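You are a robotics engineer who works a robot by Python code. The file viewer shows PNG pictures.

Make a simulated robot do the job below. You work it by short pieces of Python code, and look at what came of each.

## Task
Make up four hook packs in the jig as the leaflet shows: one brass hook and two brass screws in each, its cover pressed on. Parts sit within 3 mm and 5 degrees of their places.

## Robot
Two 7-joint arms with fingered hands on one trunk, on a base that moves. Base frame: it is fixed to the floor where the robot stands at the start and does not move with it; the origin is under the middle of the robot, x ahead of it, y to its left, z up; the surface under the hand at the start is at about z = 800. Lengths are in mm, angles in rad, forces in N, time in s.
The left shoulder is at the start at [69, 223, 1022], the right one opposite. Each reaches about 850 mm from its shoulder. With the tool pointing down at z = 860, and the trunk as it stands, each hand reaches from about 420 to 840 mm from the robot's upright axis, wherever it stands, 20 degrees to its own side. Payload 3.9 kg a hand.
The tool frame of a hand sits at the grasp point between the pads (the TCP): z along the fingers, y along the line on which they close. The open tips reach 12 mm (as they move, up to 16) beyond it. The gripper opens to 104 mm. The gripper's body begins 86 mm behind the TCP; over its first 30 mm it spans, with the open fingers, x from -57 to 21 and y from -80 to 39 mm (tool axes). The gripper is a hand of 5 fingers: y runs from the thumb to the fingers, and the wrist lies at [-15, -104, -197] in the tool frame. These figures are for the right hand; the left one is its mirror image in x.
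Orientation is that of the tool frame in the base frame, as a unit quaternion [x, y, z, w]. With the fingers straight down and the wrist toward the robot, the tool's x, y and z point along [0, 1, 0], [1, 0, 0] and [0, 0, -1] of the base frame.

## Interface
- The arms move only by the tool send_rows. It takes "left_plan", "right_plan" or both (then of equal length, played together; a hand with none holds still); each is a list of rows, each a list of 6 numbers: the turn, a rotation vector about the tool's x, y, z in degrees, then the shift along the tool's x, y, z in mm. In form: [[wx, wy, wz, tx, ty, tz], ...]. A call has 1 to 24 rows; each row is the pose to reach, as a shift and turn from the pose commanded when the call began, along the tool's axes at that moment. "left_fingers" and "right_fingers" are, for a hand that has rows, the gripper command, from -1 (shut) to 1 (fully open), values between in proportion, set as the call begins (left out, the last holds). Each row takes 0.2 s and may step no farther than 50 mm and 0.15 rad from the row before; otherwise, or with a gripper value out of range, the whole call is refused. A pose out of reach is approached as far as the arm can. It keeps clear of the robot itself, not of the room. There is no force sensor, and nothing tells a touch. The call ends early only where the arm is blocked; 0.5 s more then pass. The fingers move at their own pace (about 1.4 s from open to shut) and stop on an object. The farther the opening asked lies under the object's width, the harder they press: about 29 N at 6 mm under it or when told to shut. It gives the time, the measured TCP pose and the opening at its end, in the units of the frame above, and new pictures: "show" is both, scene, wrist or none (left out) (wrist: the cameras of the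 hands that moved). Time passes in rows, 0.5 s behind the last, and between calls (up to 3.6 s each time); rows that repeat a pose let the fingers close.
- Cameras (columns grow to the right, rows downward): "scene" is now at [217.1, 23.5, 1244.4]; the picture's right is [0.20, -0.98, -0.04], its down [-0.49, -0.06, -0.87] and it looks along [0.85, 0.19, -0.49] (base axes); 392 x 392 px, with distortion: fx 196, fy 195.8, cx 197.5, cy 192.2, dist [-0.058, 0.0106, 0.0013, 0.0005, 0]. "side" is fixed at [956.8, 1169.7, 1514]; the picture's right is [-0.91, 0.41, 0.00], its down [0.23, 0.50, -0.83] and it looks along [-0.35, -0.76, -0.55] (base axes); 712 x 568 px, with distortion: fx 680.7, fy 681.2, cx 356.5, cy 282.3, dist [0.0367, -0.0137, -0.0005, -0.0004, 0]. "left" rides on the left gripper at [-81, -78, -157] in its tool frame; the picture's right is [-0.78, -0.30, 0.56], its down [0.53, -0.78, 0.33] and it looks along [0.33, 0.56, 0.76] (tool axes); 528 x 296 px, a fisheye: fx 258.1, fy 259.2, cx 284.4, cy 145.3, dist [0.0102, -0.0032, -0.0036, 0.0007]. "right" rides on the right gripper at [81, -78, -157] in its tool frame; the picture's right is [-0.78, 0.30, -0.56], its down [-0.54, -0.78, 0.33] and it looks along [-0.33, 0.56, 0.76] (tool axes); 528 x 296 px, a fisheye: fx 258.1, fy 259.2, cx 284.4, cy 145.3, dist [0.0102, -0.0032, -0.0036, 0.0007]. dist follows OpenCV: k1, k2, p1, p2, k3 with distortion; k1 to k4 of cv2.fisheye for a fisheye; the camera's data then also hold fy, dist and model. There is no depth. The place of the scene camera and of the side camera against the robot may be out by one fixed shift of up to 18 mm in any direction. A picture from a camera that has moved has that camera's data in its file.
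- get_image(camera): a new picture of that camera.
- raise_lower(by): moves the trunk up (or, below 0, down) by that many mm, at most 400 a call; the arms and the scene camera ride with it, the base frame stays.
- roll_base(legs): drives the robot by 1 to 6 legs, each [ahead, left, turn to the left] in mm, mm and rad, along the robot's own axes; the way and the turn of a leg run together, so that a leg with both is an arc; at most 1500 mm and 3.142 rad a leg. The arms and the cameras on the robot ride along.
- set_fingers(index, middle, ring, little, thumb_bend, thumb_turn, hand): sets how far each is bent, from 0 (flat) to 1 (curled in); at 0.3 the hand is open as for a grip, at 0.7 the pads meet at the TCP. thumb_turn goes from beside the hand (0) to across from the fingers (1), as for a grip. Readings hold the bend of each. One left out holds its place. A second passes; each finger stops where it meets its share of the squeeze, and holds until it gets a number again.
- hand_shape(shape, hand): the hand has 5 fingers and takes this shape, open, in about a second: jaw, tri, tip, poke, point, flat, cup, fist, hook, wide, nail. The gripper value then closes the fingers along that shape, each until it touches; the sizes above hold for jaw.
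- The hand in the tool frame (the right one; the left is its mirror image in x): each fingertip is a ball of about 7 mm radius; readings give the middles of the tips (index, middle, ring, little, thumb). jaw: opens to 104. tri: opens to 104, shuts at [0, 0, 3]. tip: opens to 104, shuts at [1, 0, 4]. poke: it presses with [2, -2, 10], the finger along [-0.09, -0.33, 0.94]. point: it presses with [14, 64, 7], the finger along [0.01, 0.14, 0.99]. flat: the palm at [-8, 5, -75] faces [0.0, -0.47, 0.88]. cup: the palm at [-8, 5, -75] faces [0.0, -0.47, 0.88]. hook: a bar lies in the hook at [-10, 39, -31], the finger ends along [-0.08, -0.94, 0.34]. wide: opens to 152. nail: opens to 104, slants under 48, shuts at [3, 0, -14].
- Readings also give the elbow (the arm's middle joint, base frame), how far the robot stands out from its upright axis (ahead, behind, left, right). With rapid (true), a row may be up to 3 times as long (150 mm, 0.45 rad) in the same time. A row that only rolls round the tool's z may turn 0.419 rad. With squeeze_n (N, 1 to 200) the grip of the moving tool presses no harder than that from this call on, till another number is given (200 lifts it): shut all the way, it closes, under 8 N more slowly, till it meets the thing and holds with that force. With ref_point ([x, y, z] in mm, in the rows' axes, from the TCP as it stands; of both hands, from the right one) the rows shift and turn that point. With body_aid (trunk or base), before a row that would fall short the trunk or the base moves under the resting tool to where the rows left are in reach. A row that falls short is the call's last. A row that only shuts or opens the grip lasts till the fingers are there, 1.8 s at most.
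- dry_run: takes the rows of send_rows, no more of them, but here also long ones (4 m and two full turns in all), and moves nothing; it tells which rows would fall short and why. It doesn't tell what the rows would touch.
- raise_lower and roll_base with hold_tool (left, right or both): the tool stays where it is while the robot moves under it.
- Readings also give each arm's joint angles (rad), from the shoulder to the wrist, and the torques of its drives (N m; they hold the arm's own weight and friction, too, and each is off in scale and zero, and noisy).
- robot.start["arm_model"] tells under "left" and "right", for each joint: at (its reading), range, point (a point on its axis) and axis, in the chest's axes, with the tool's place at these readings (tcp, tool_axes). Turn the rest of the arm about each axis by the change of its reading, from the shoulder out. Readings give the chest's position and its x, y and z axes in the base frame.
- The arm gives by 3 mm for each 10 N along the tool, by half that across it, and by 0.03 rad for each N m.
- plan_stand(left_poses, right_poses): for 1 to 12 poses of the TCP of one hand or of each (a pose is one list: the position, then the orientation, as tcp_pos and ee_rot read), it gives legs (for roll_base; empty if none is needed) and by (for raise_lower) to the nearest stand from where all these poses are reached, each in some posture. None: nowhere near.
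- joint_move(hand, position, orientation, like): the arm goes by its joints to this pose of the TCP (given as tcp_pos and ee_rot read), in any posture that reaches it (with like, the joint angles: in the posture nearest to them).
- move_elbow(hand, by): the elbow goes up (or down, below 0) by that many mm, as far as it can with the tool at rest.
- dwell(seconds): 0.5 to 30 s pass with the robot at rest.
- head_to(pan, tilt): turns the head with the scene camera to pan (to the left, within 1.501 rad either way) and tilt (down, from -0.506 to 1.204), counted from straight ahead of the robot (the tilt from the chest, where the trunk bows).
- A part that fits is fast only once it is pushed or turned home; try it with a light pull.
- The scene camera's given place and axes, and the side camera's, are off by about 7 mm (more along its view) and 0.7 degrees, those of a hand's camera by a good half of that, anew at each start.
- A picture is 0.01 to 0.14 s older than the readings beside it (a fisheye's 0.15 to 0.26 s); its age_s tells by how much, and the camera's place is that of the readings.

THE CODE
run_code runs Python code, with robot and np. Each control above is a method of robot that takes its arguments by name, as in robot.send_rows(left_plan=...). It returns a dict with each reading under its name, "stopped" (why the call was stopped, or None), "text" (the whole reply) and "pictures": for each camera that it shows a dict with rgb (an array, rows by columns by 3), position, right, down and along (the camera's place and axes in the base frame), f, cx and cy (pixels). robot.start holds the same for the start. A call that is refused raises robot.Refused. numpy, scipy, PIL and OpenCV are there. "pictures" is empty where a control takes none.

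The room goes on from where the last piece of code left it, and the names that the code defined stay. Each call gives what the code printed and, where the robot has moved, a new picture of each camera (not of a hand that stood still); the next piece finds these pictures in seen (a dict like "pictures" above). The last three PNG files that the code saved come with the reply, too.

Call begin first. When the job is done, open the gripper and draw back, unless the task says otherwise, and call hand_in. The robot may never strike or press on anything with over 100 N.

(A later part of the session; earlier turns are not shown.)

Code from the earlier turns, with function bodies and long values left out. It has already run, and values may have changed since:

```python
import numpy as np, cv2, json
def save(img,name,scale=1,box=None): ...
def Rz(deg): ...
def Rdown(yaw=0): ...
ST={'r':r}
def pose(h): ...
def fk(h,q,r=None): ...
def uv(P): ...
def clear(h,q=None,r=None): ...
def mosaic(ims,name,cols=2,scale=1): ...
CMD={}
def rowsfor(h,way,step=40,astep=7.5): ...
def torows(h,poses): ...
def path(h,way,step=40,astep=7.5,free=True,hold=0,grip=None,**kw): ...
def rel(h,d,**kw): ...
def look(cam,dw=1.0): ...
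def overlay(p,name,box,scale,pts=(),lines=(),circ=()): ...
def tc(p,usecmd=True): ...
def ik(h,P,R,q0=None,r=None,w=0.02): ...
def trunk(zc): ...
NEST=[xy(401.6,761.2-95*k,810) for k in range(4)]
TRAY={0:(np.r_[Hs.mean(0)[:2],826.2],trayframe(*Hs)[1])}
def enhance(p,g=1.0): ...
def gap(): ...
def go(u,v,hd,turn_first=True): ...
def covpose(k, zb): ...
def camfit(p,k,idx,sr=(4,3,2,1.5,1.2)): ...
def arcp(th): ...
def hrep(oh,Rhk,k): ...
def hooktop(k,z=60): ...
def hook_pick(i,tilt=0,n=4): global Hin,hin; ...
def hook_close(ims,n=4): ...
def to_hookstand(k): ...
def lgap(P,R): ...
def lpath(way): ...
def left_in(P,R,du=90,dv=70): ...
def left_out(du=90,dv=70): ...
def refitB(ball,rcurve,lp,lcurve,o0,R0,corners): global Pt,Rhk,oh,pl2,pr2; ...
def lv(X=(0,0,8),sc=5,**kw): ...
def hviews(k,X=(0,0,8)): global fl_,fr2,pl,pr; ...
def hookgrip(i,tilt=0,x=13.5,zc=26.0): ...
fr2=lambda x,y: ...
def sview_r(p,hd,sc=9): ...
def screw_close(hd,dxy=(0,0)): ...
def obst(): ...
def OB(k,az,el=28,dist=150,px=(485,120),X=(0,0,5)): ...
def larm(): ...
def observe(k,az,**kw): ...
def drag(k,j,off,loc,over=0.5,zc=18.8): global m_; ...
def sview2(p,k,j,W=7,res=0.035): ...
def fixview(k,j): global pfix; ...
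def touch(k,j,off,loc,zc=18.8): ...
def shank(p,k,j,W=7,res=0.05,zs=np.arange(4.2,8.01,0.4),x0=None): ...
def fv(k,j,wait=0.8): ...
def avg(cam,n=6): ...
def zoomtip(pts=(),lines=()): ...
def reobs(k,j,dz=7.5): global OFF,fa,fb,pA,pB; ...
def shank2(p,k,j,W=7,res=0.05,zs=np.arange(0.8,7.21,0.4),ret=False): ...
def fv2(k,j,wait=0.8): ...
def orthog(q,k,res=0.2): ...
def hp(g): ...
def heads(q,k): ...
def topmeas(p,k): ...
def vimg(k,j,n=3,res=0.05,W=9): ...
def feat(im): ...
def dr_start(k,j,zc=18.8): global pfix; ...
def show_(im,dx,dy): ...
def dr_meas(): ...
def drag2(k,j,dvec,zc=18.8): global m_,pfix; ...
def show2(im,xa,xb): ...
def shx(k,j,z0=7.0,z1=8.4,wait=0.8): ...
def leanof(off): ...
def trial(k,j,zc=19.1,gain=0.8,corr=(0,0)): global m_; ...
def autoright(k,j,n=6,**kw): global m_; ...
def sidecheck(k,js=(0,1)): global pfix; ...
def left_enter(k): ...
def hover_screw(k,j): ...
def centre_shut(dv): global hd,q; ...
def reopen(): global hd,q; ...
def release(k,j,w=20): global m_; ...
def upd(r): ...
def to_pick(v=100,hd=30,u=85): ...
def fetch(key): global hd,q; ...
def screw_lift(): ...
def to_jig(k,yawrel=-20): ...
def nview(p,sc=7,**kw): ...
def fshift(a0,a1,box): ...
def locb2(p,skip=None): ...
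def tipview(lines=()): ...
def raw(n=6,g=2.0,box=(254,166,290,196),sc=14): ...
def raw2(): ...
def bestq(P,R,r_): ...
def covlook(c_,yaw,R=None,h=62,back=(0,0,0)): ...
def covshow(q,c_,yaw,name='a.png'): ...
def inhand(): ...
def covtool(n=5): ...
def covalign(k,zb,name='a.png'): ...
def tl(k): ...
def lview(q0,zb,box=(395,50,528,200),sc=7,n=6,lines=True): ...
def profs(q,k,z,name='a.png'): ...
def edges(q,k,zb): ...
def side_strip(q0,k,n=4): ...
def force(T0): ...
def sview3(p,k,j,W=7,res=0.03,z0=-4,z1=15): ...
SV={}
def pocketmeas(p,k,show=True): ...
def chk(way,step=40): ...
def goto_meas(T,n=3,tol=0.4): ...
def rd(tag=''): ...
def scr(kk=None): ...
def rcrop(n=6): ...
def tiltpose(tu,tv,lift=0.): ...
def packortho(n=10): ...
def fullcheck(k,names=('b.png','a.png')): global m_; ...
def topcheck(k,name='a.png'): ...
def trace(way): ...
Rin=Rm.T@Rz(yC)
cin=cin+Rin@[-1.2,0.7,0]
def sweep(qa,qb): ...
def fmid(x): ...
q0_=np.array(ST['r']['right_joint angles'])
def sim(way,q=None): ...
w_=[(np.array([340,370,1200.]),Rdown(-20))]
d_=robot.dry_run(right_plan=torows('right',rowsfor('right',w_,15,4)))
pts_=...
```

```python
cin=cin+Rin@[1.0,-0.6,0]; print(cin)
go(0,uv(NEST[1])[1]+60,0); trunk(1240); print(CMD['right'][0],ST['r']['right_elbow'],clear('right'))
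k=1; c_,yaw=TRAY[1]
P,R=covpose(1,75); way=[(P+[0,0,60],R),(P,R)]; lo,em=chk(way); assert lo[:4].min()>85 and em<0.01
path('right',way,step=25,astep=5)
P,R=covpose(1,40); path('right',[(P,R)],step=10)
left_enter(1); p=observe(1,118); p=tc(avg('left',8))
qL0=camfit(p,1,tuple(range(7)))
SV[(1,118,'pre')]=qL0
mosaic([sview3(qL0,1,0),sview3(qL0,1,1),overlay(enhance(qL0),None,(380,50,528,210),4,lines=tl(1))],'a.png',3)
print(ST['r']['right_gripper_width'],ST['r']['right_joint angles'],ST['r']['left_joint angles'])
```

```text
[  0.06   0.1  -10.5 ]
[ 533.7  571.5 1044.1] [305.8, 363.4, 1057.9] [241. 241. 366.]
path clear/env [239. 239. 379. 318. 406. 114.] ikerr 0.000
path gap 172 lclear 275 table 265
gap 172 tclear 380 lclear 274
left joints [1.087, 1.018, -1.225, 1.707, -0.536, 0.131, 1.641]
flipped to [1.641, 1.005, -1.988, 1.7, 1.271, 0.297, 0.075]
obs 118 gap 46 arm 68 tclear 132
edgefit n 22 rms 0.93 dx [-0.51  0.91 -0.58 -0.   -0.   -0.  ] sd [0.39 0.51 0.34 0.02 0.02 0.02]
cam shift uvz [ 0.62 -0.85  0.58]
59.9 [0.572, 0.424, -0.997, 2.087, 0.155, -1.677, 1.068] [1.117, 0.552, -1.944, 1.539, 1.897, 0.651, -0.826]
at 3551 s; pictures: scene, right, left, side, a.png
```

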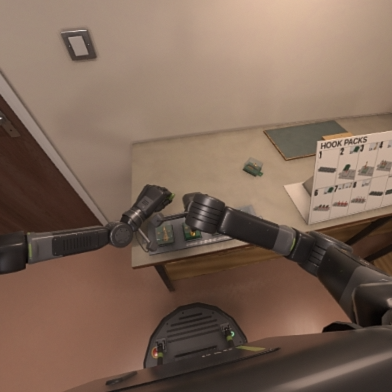

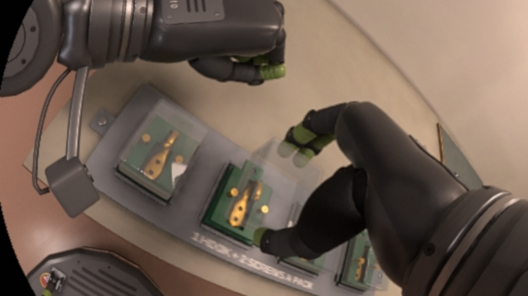

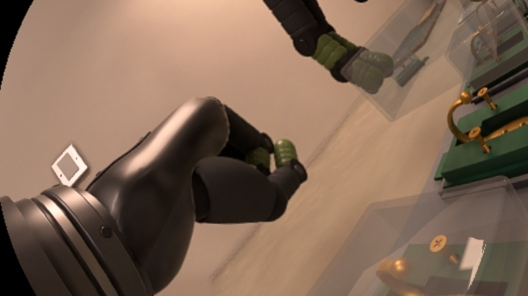

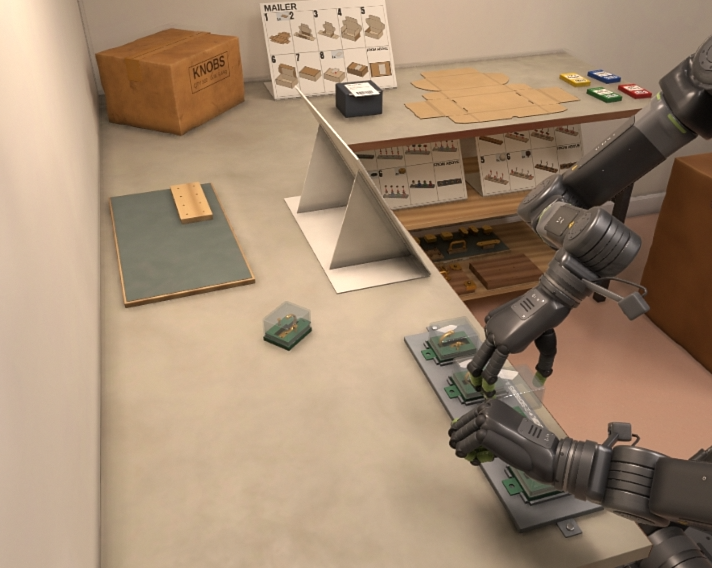

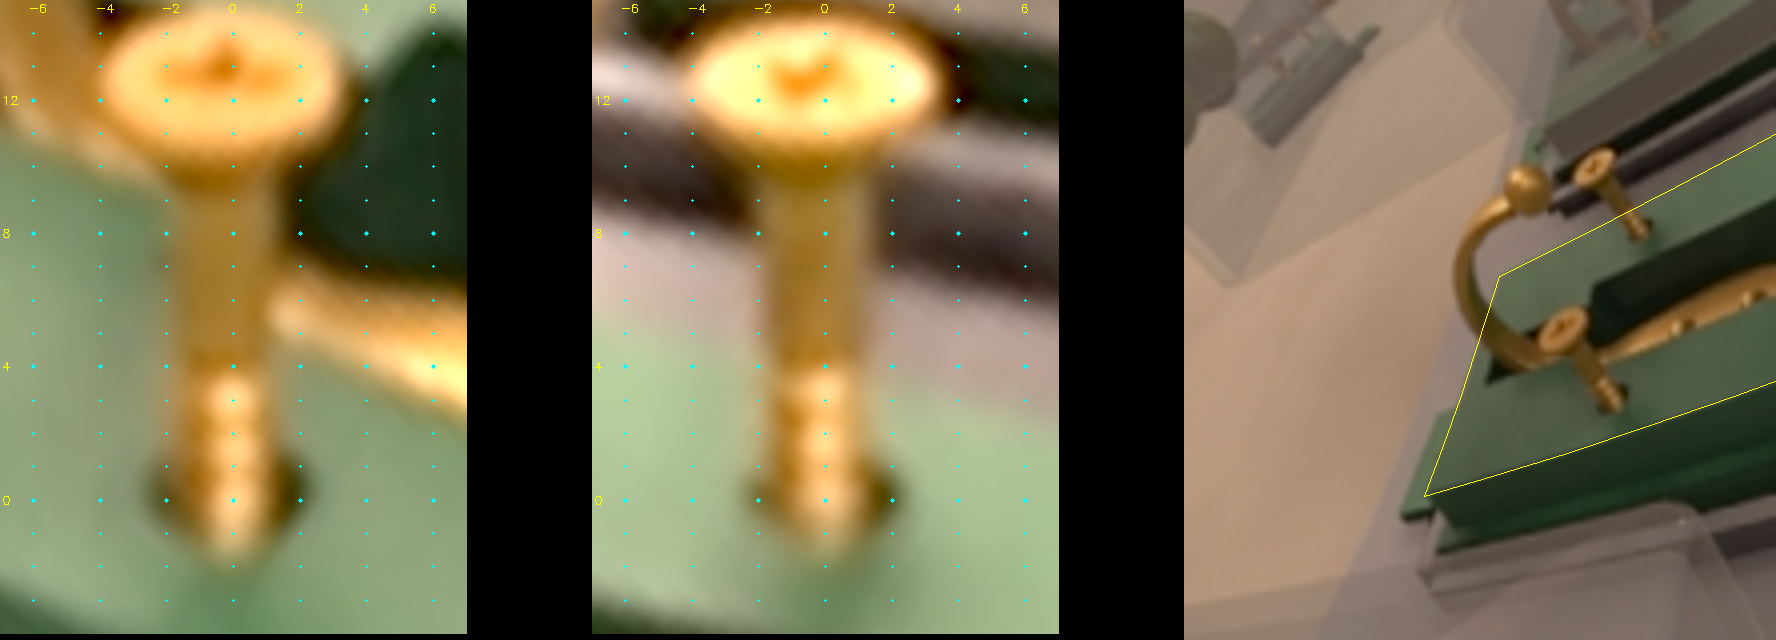

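```python
print(ST['r']['right_elbow']); upd(robot.move_elbow(hand='right',by=55.)); look('right',0.6)
q=tc(avg('right',5)); qq_=camfit(q,1,tuple(range(7))); print('meas-cmd',pose('right')[0]-CMD['right'][0], 'gap',gap())
P,R=covpose(1,17); P=P-qq_['loc']*[1,1,0]*0.6; path('right',[(P,R)],step=4,free=False); look('right',0.6)
print(pose('right')[0]-P)
q=covalign(1,17,'b.png'); edges(q,1,17)
qL0=camfit(tc(avg('left',8)),1,tuple(range(7)))
save(lview(qL0,17),'a.png')
```

```text
[230.2, 364.7, 985.6]
edgefit n 21 rms 1.34 dx [ 0.14  1.38  1.59 -0.   -0.   -0.  ] sd [0.26 0.31 0.91 0.02 0.02 0.02]
cam shift uvz [ 0.02 -1.38 -1.59]
meas-cmd [ 0.88 -1.06 -0.1 ] gap 45.53836351979574
[-2.21 -0.91 -0.3 ]
{'cl': 28.6, 'cn': -34.44, 'tr': -24.44, 'tf': 30.67, 'pr': -9.39} cover-tray du -2.01 dv 1.94
edgefit n 18 rms 0.56 dx [ 2.06  0.69 -0.59 -0.   -0.   -0.  ] sd [0.22 0.49 0.34 0.02 0.02 0.02]
cam shift uvz [-1.96 -0.92  0.59]
at 3555 s; pictures: scene, right, side, b.png, a.png
```

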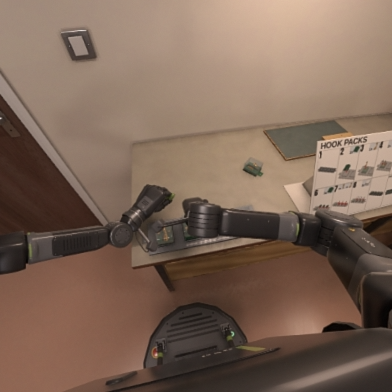

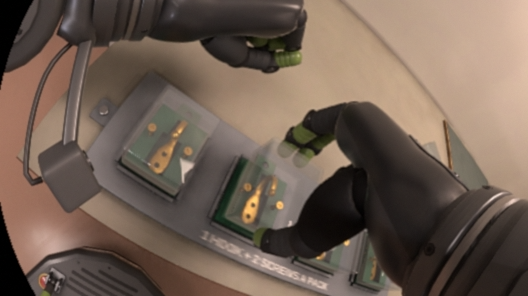

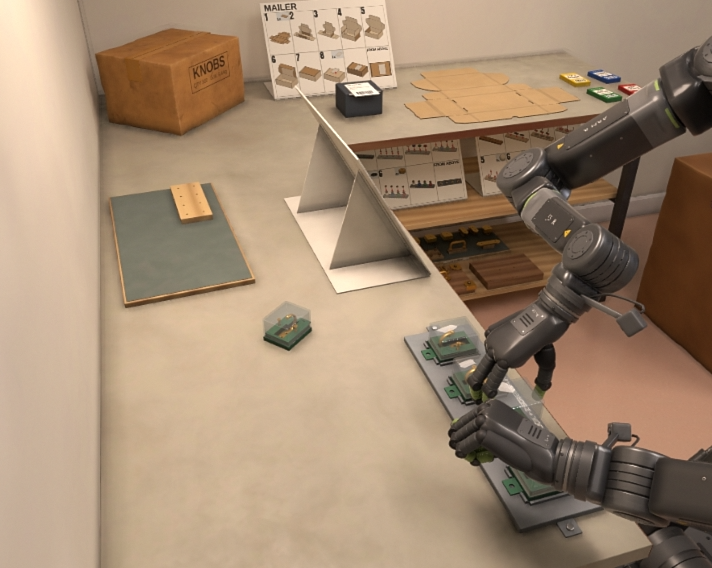

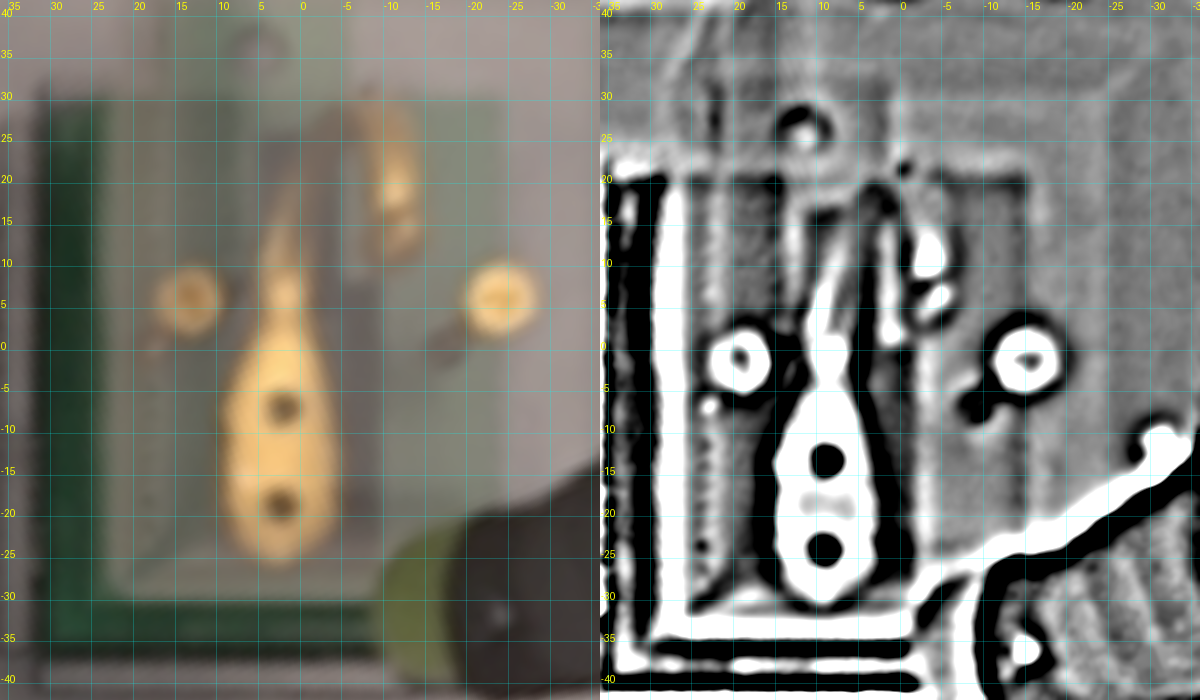

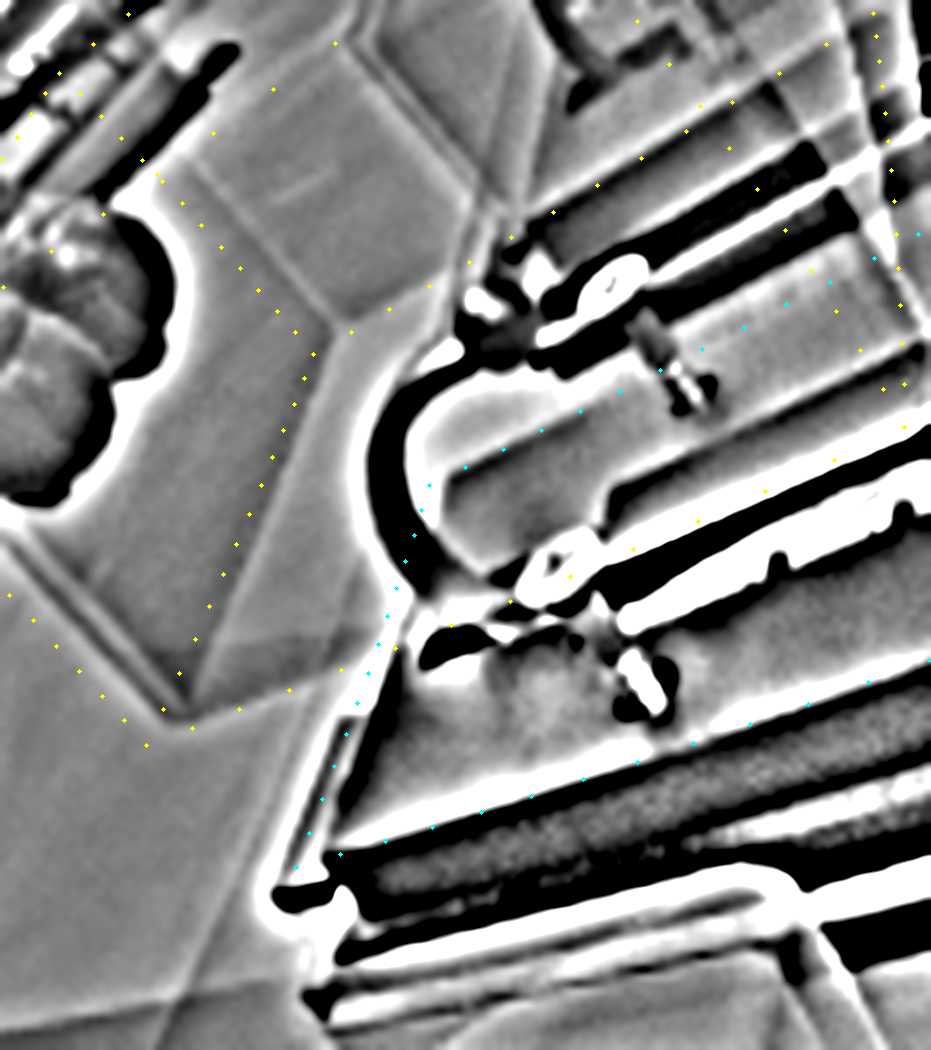

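```python
qL0=SV[(1,118,'pre')]
rel('right',Rz(yaw)@[0.7,-1.0,-11.5],step=1.5); look('right',0.6); print(pose('right')[0]-CMD['right'][0],'gap',gap())
du,dv=edges(tc(avg('right',8)),1,5.5)
rel('right',Rz(yaw)@[(-0.55-du)*0.6,(0.9-dv)*0.6,-2.0],step=0.4); look('right',0.6); print(pose('right')[0]-CMD['right'][0])
q=covalign(1,3.5,'b.png'); du,dv=edges(tc(avg('right',8)),1,3.5)
save(lview(qL0,3.5),'a.png')
```

```text
[-0.09 -1.34  0.8 ] gap 43.57589484135268
{'cl': 27.2, 'cn': -32.94, 'tr': -24.11, 'tf': 29.54, 'pr': -9.46} cover-tray du 0.62 dv 0.21
[1.26 0.67 1.3 ]
{'cl': 28.7, 'cn': -32.66, 'tr': -23.68, 'tf': 31.04, 'pr': -8.76} cover-tray du -0.60 dv 1.28
at 3560 s; pictures: scene, right, side, b.png, a.png
```

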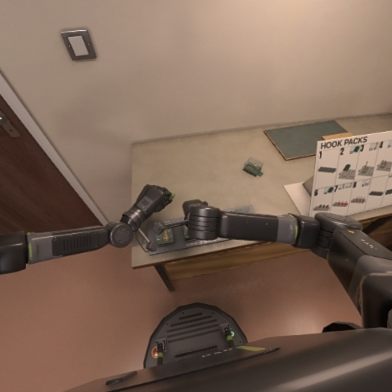

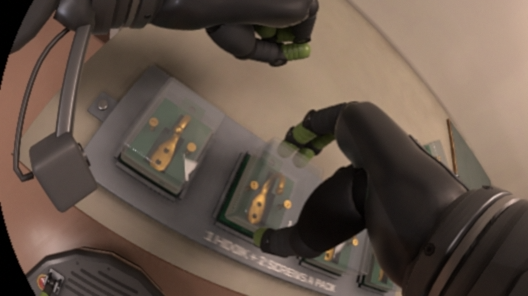

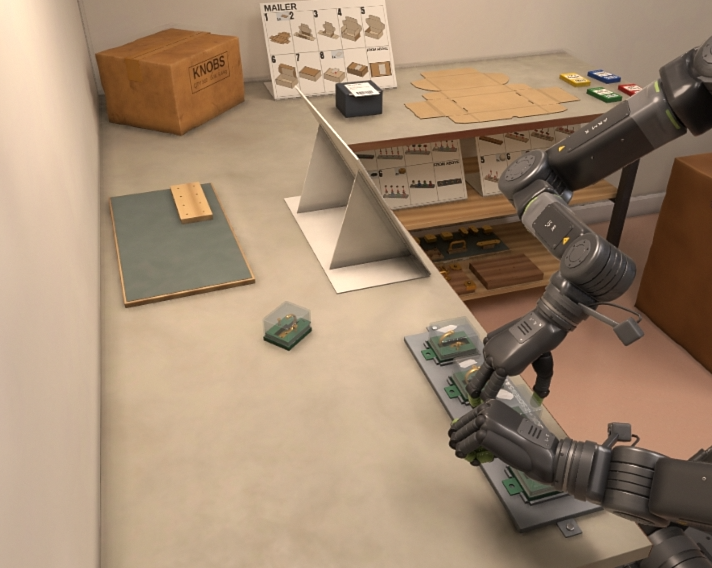

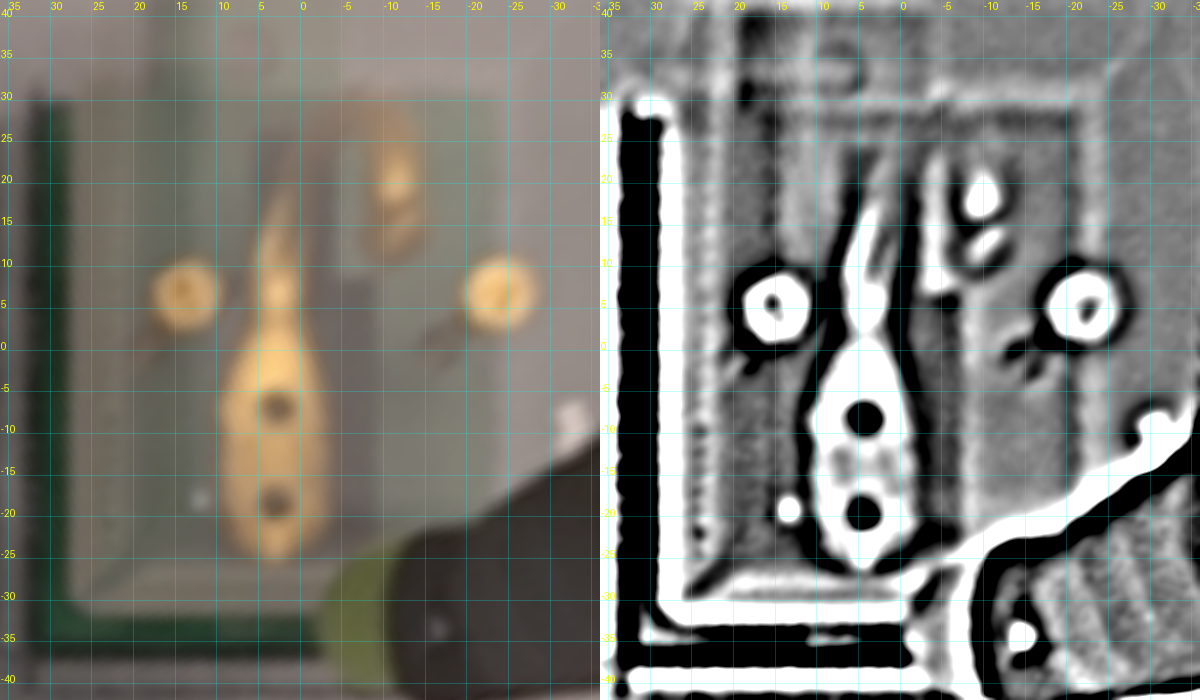

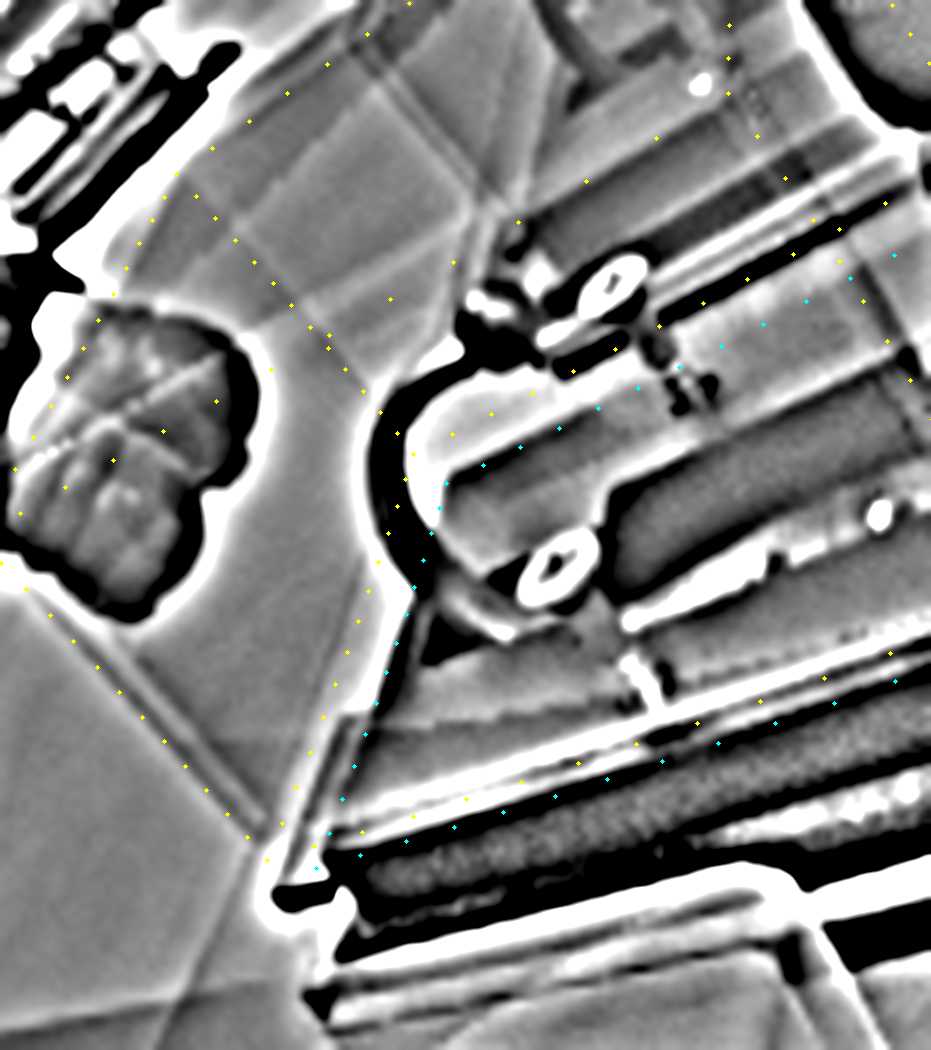

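```python
def zbnow(): 
    P_,R_=pose('right'); return (P_+R_@cin)[2]-36-c_[2]
rel('right',Rz(yaw)@[0.3,-0.6,-1.5],step=0.35); look('right',0.6); z_=zbnow(); print('zb',z_,pose('right')[0]-CMD['right'][0])
du,dv=edges(tc(avg('right',8)),1,z_)
if abs(du+0.55)>0.5 or abs(dv-0.85)>0.5:
    rel('right',Rz(yaw)@[(-0.55-du)*0.5,(0.85-dv)*0.5,-0.5],step=0.2); look('right',0.6); z_=zbnow(); print('zb',z_,pose('right')[0]-CMD['right'][0])
    du,dv=edges(tc(avg('right',8)),1,z_)
save(lview(qL0,z_),'a.png'); save(side_strip(qL0,1),'b.png')
```

```text
zb 4.103030689938805 [-1.37  0.9   2.1 ]
{'cl': 28.17, 'cn': -34.3, 'tr': -24.08, 'tf': 30.11, 'pr': -9.06} cover-tray du -1.31 dv 1.15
zb 2.503030689938896 [-0.73 -1.41  1.  ]
{'cl': 27.5, 'cn': -33.38, 'tr': -23.94, 'tf': 29.86, 'pr': -8.97} cover-tray du -0.14 dv 0.34
at 3563 s; pictures: scene, side, a.png, b.png
```

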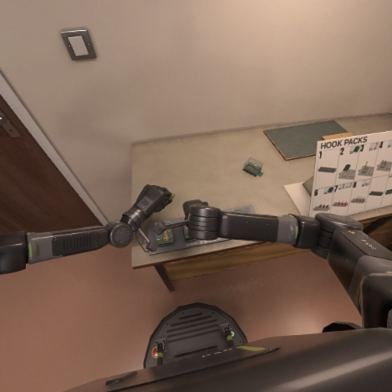

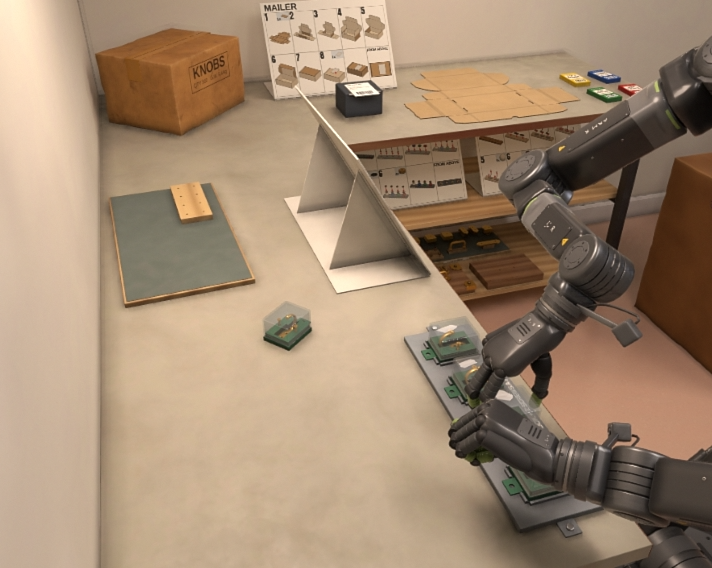

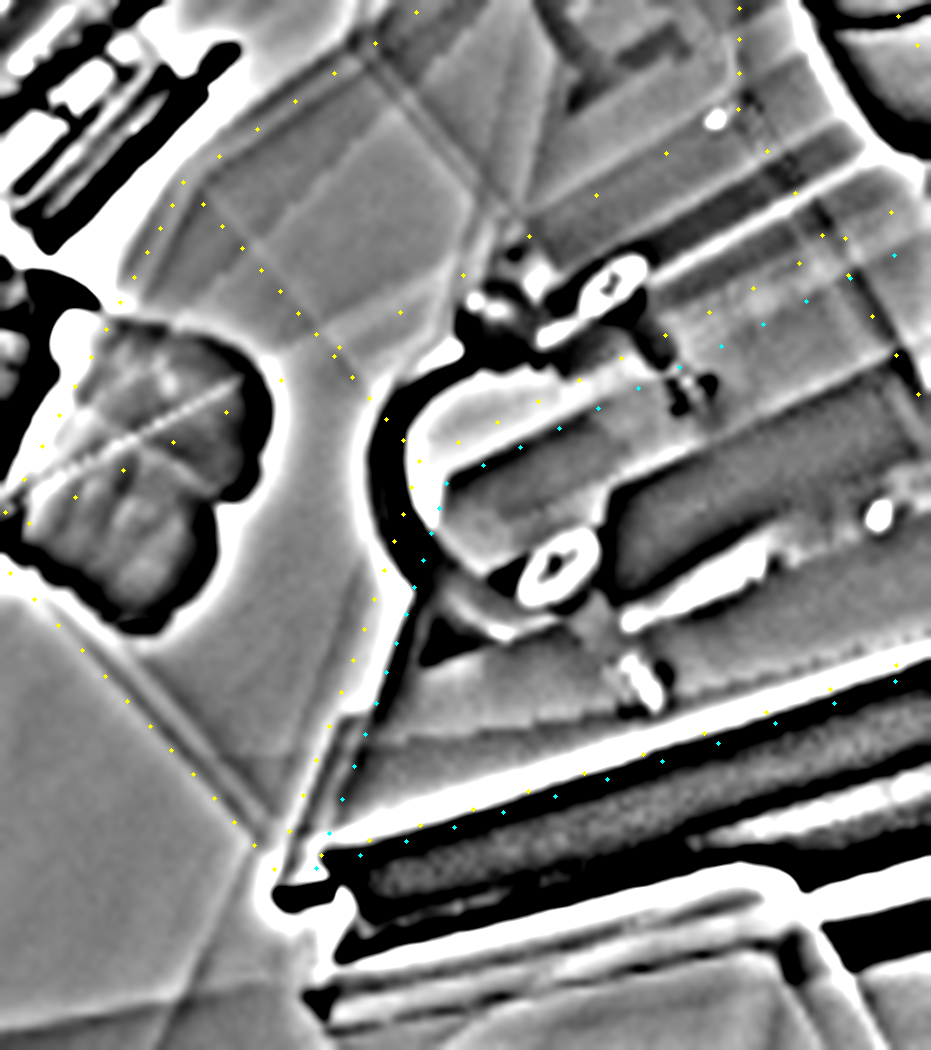

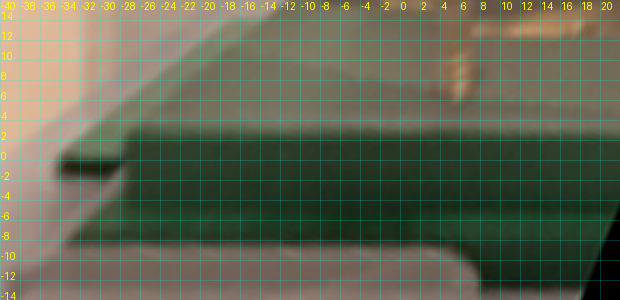

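```python
P35=CMD['right'][0].copy(); ims=[]
rel('right',[0,0,-0.7],step=0.35); T0=np.array(ST['r']['right_joint torques'])
for d in (2.8,2.1,2.1,2.1):
    rel('right',[0,0,-d],step=0.35); look('left',0.5); ims.append(side_strip(qL0,1)); rd('zb %.1f'%zbnow())
    if pose('right')[0][2]-CMD['right'][0][2]>2.8: break
mosaic(ims,'a.png',2); mosaic(scr(),'b.png',2); save(inhand(),'c.png')
```

```text
zb -1.7 dz cmd -3.5 meas-cmd [ 0.2 -0.1  0.3] F [0.2 0.1 0.2] w 61.4
zb -2.9 dz cmd -5.6 meas-cmd [1.8 0.1 1.2] F [-0.8 -0.3  1.7] w 61.4
zb -7.2 dz cmd -7.7 meas-cmd [-0.1  0.9 -1. ] F [-0.7 -0.2  1.5] w 61.4
zb -7.7 dz cmd -9.8 meas-cmd [ 0.6 -0.   0.6] F [-0.5 -0.1  1.3] w 61.4
at 3572 s; pictures: scene, right, side, a.png, b.png, c.png
```

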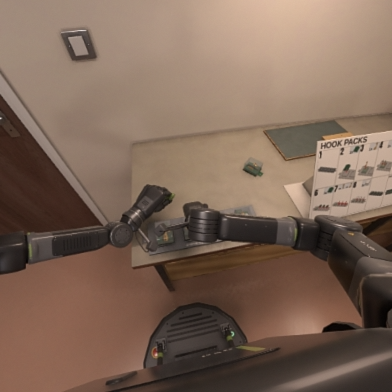

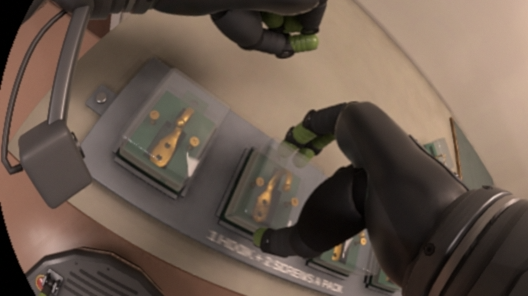

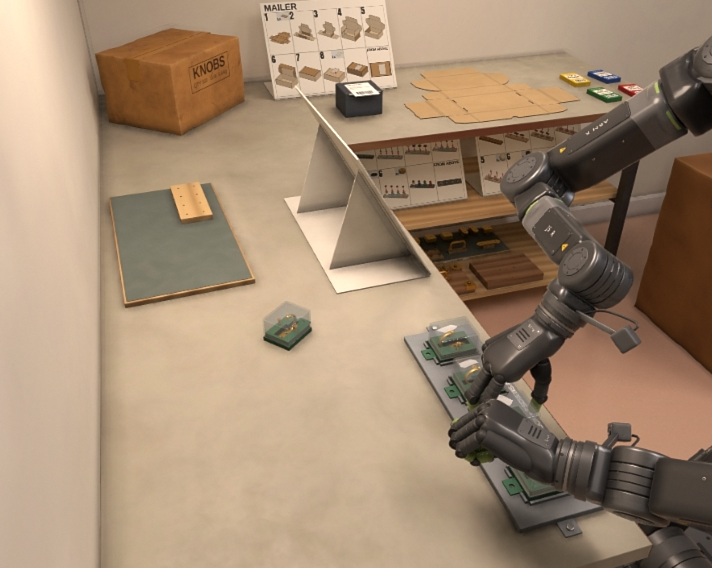

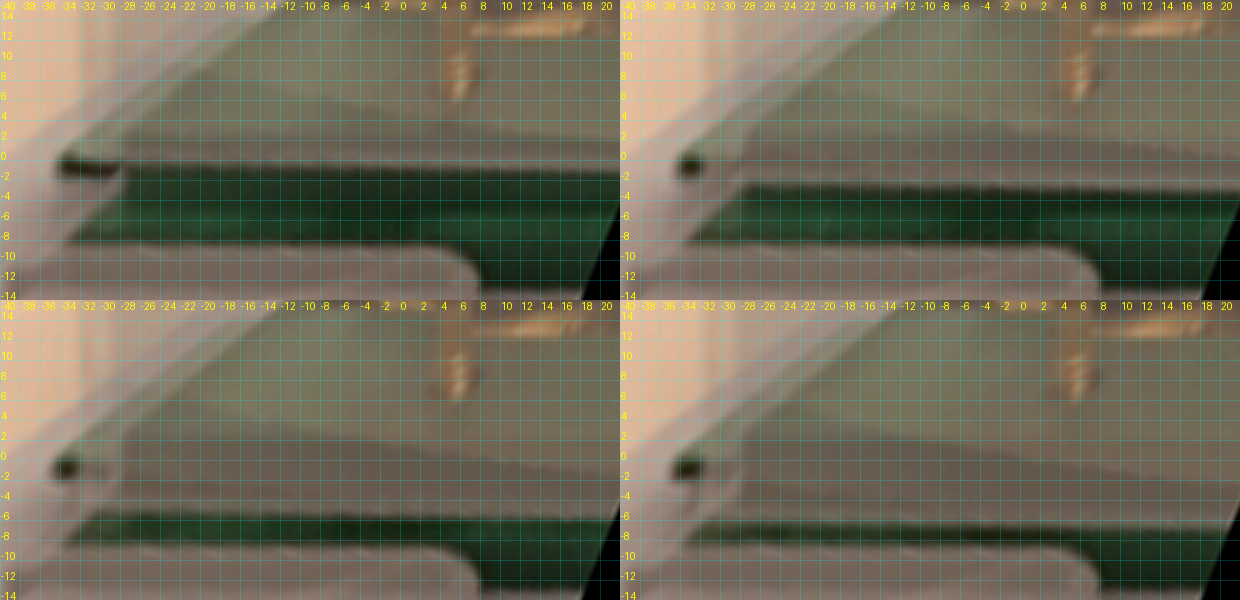

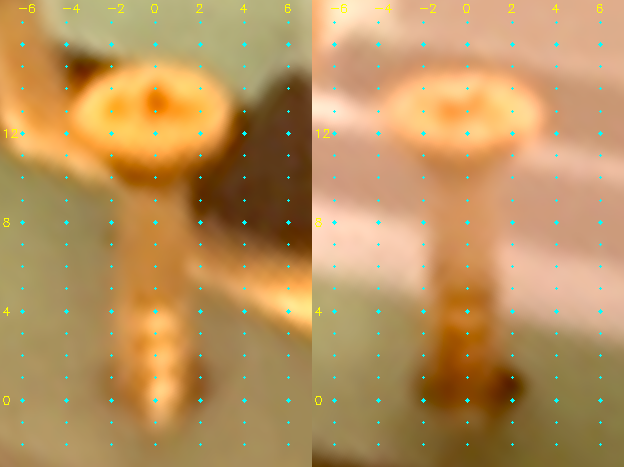

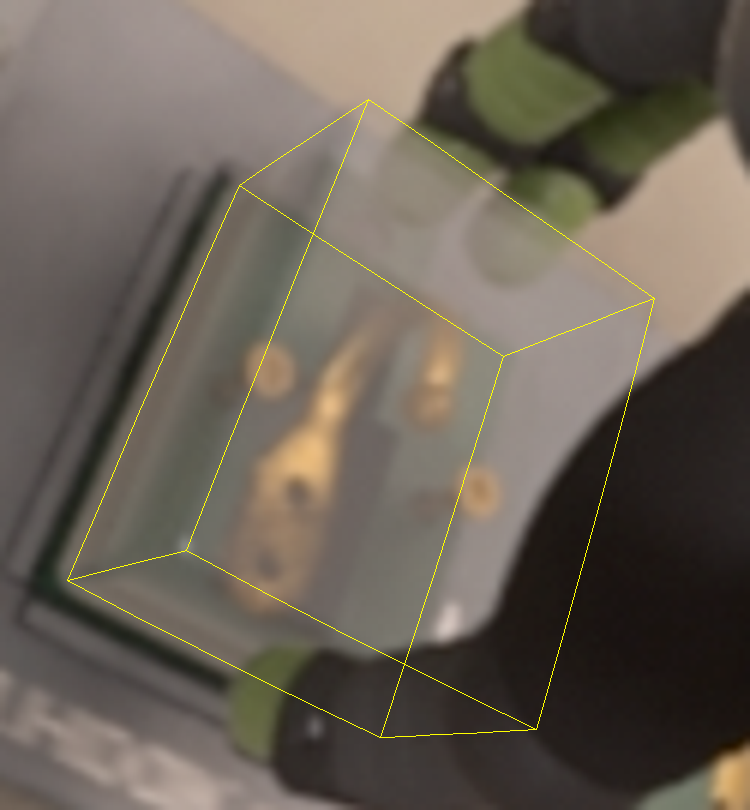

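```python
def push(dz,step=0.3):
    n_=max(1,int(np.ceil(abs(dz)/step))); P_,R_=CMD['right']; ps=[(P_+[0,0,dz*(i+1)/n_],R_) for i in range(n_)]
    while ps:
        ch,ps=ps[:24],ps[24:]; r_=upd(robot.send_rows(right_plan=torows('right',ch))); CMD['right']=[ch[-1][0].copy(),R_.copy()]
        assert not r_['stopped']
push(-1.5); rd()
for n_ in (11,14,17,20): upd(robot.send_rows(right_plan=[[0.]*6]*2,squeeze_n=n_))
Sx=[]; ims=[]; zc0=CMD['right'][0][2]
for d in (3,2,1.5,1.5,1.5):
    push(-d); look('left',0.5); rd(); Sx.append(scr()[0]); ims.append(side_strip(qL0,1))
    if pose('right')[0][2]-CMD['right'][0][2]>9.3: break
upd(robot.dwell(seconds=1.0)); rd('peak')
over=pose('right')[0][2]-CMD['right'][0][2]
push(over-0.8); look('left',0.5); rd('eased'); Sx.append(scr()[0]); ims.append(side_strip(qL0,1))
mosaic(Sx,'b.png',6); mosaic(ims,'a.png',3); mosaic(packortho(),'c.png',2)
```

```text
dz cmd -11.3 meas-cmd [ 0.2 -0.4  1.3] F [-1.1 -0.6 -1. ] w 61.4
 dz cmd -14.3 meas-cmd [ 1.  -0.3  2.9] F [ 1.4  1.4 -5.1] w 58.3
 dz cmd -16.3 meas-cmd [ 1.2 -0.3  4.6] F [-0.6 -0.4 -5. ] w 58.4
 dz cmd -17.8 meas-cmd [-0.1  0.7  7.5] F [ 0.7  1.1 -8.2] w 58.6
 dz cmd -19.3 meas-cmd [-0.1  0.7  8.7] F [-0.2 -1.3 -8.8] w 59.0
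 dz cmd -20.8 meas-cmd [ 1.  -0.   8.6] F [ -0.5   1.  -11.5] w 59.0
peak dz cmd -20.8 meas-cmd [ 1.1 -0.   8.6] F [  0.4   1.1 -11.4] w 59.0
eased dz cmd -13.0 meas-cmd [ 0.5 -1.2  2.4] F [-0.8 -0.8 -1.2] w 59.0
at 3593 s; pictures: scene, side, b.png, a.png, c.png
```

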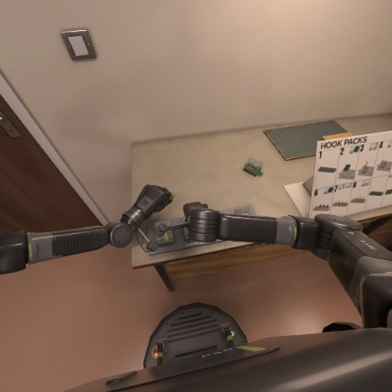

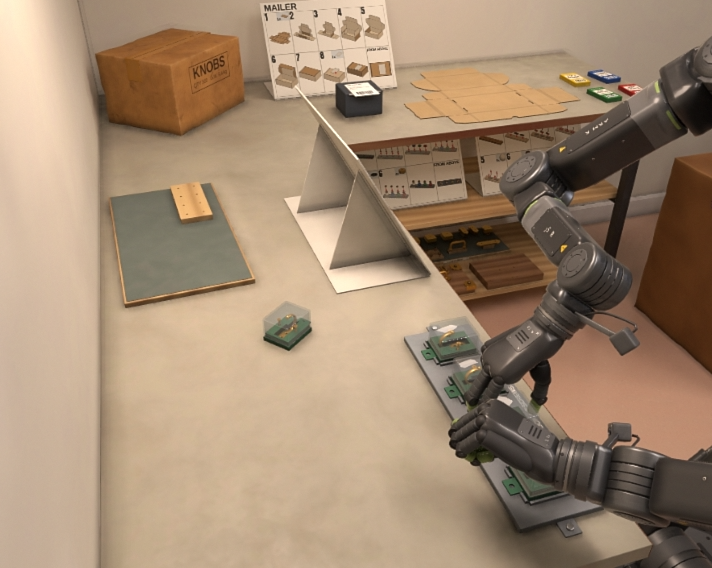

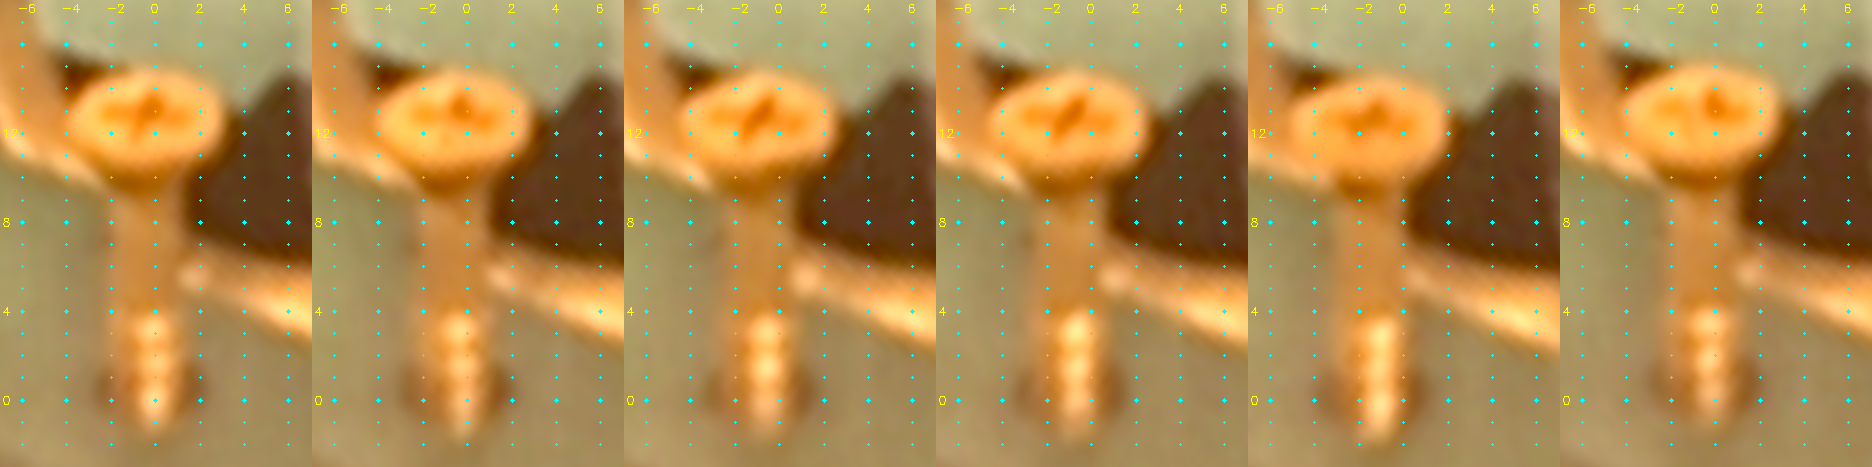

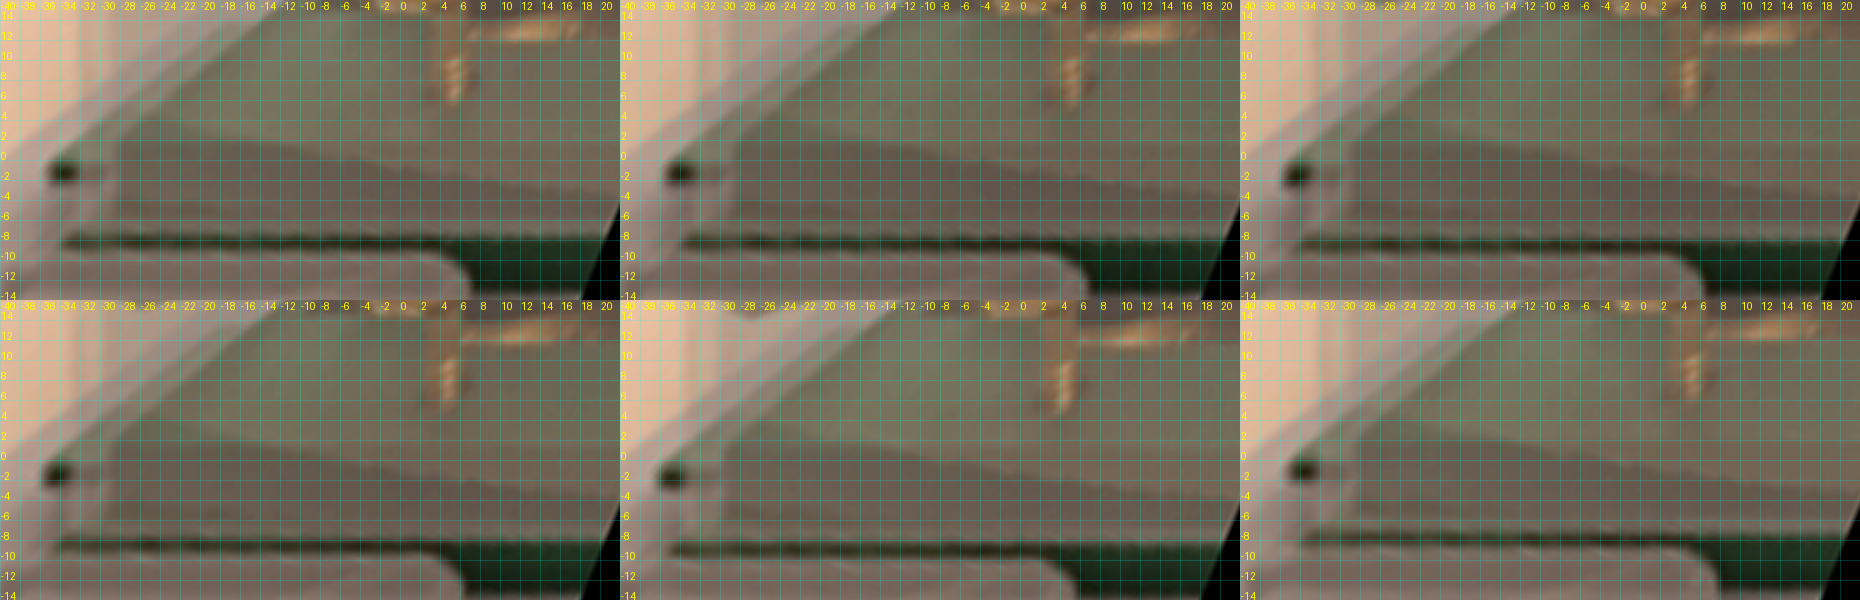

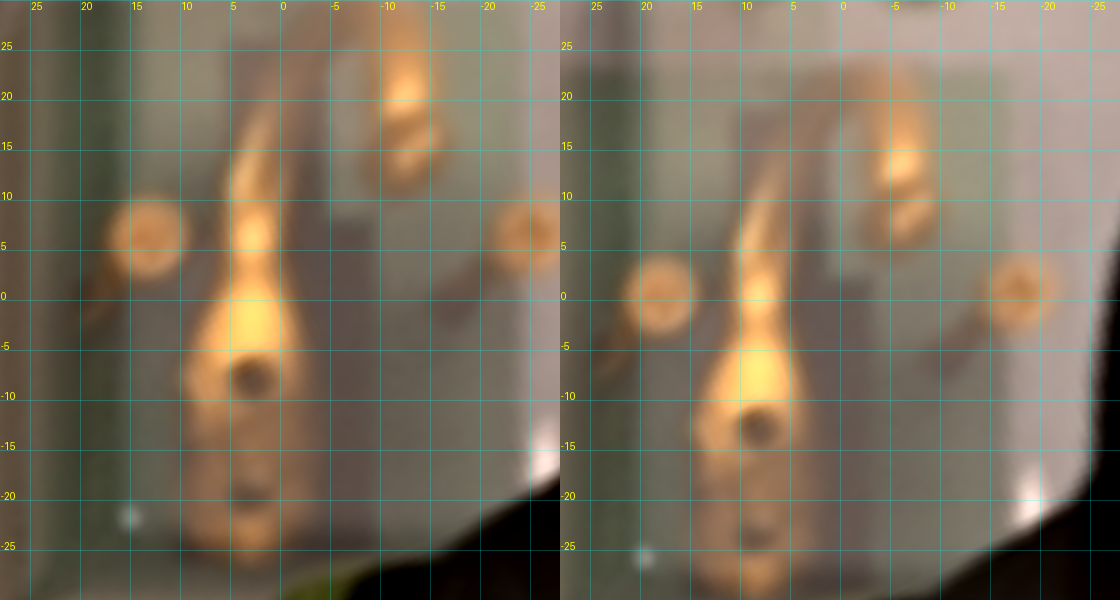

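```python
ims=[side_strip(qL0,1)]
push(2.0,0.2); look('left',0.5); rd('pull'); ims.append(side_strip(qL0,1))
push(1.2,0.2); look('left',0.5); rd('pull'); ims.append(side_strip(qL0,1))
mosaic(ims,'a.png',3); mosaic(scr(),'b.png',2)
```

```text
pull dz cmd -11.0 meas-cmd [ 1.5 -1.  -0.1] F [ 1.2  1.3 -0.6] w 60.0
pull dz cmd -9.8 meas-cmd [ 0.2 -0.7  0.1] F [ 0.7 -0.2  0.6] w 59.3
at 3598 s; pictures: scene, side, a.png, b.png
```

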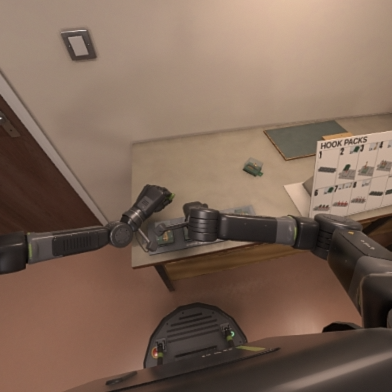

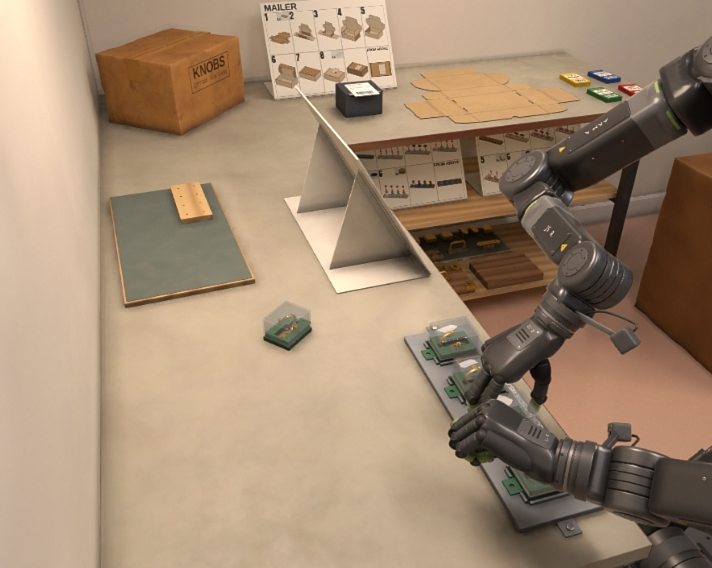

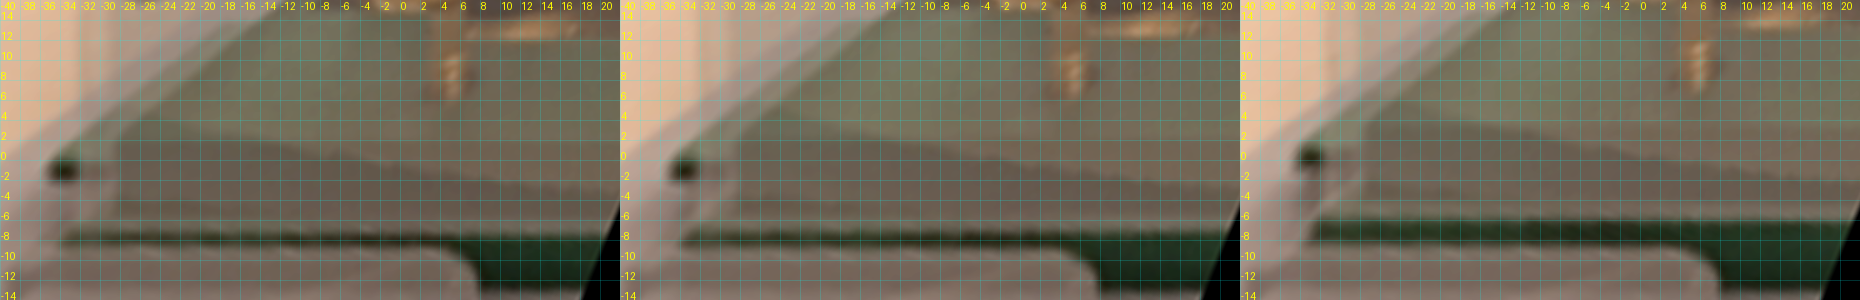

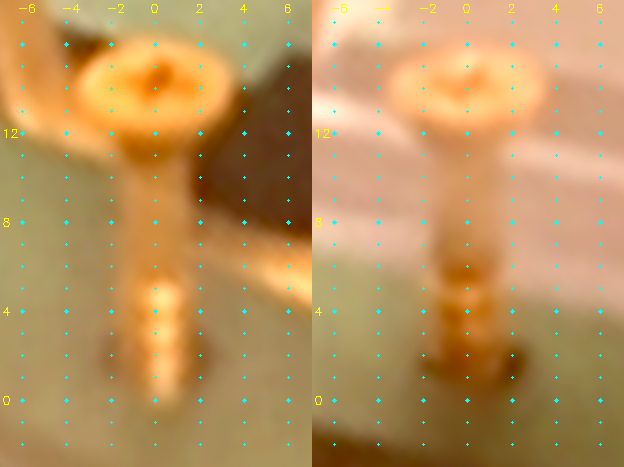

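```python
push(1.0,0.2); upd(robot.dwell(seconds=1.0)); look('left',0.5); rd('pull'); ims=[side_strip(qL0,1)]
push(-2.4,0.15); look('left',0.5); rd('down'); ims.append(side_strip(qL0,1))
mosaic(ims,'a.png',3); mosaic(scr(),'b.png',2); mosaic(packortho(),'c.png',2)
```

```text
pull dz cmd -8.8 meas-cmd [ 0.3 -0.7  1.7] F [ 0.6  0.8 -0.4] w 59.3
down dz cmd -11.2 meas-cmd [-0.8 -0.1  1.3] F [-1.5 -0.9  2.8] w 59.0
at 3605 s; pictures: scene, side, a.png, b.png, c.png
```

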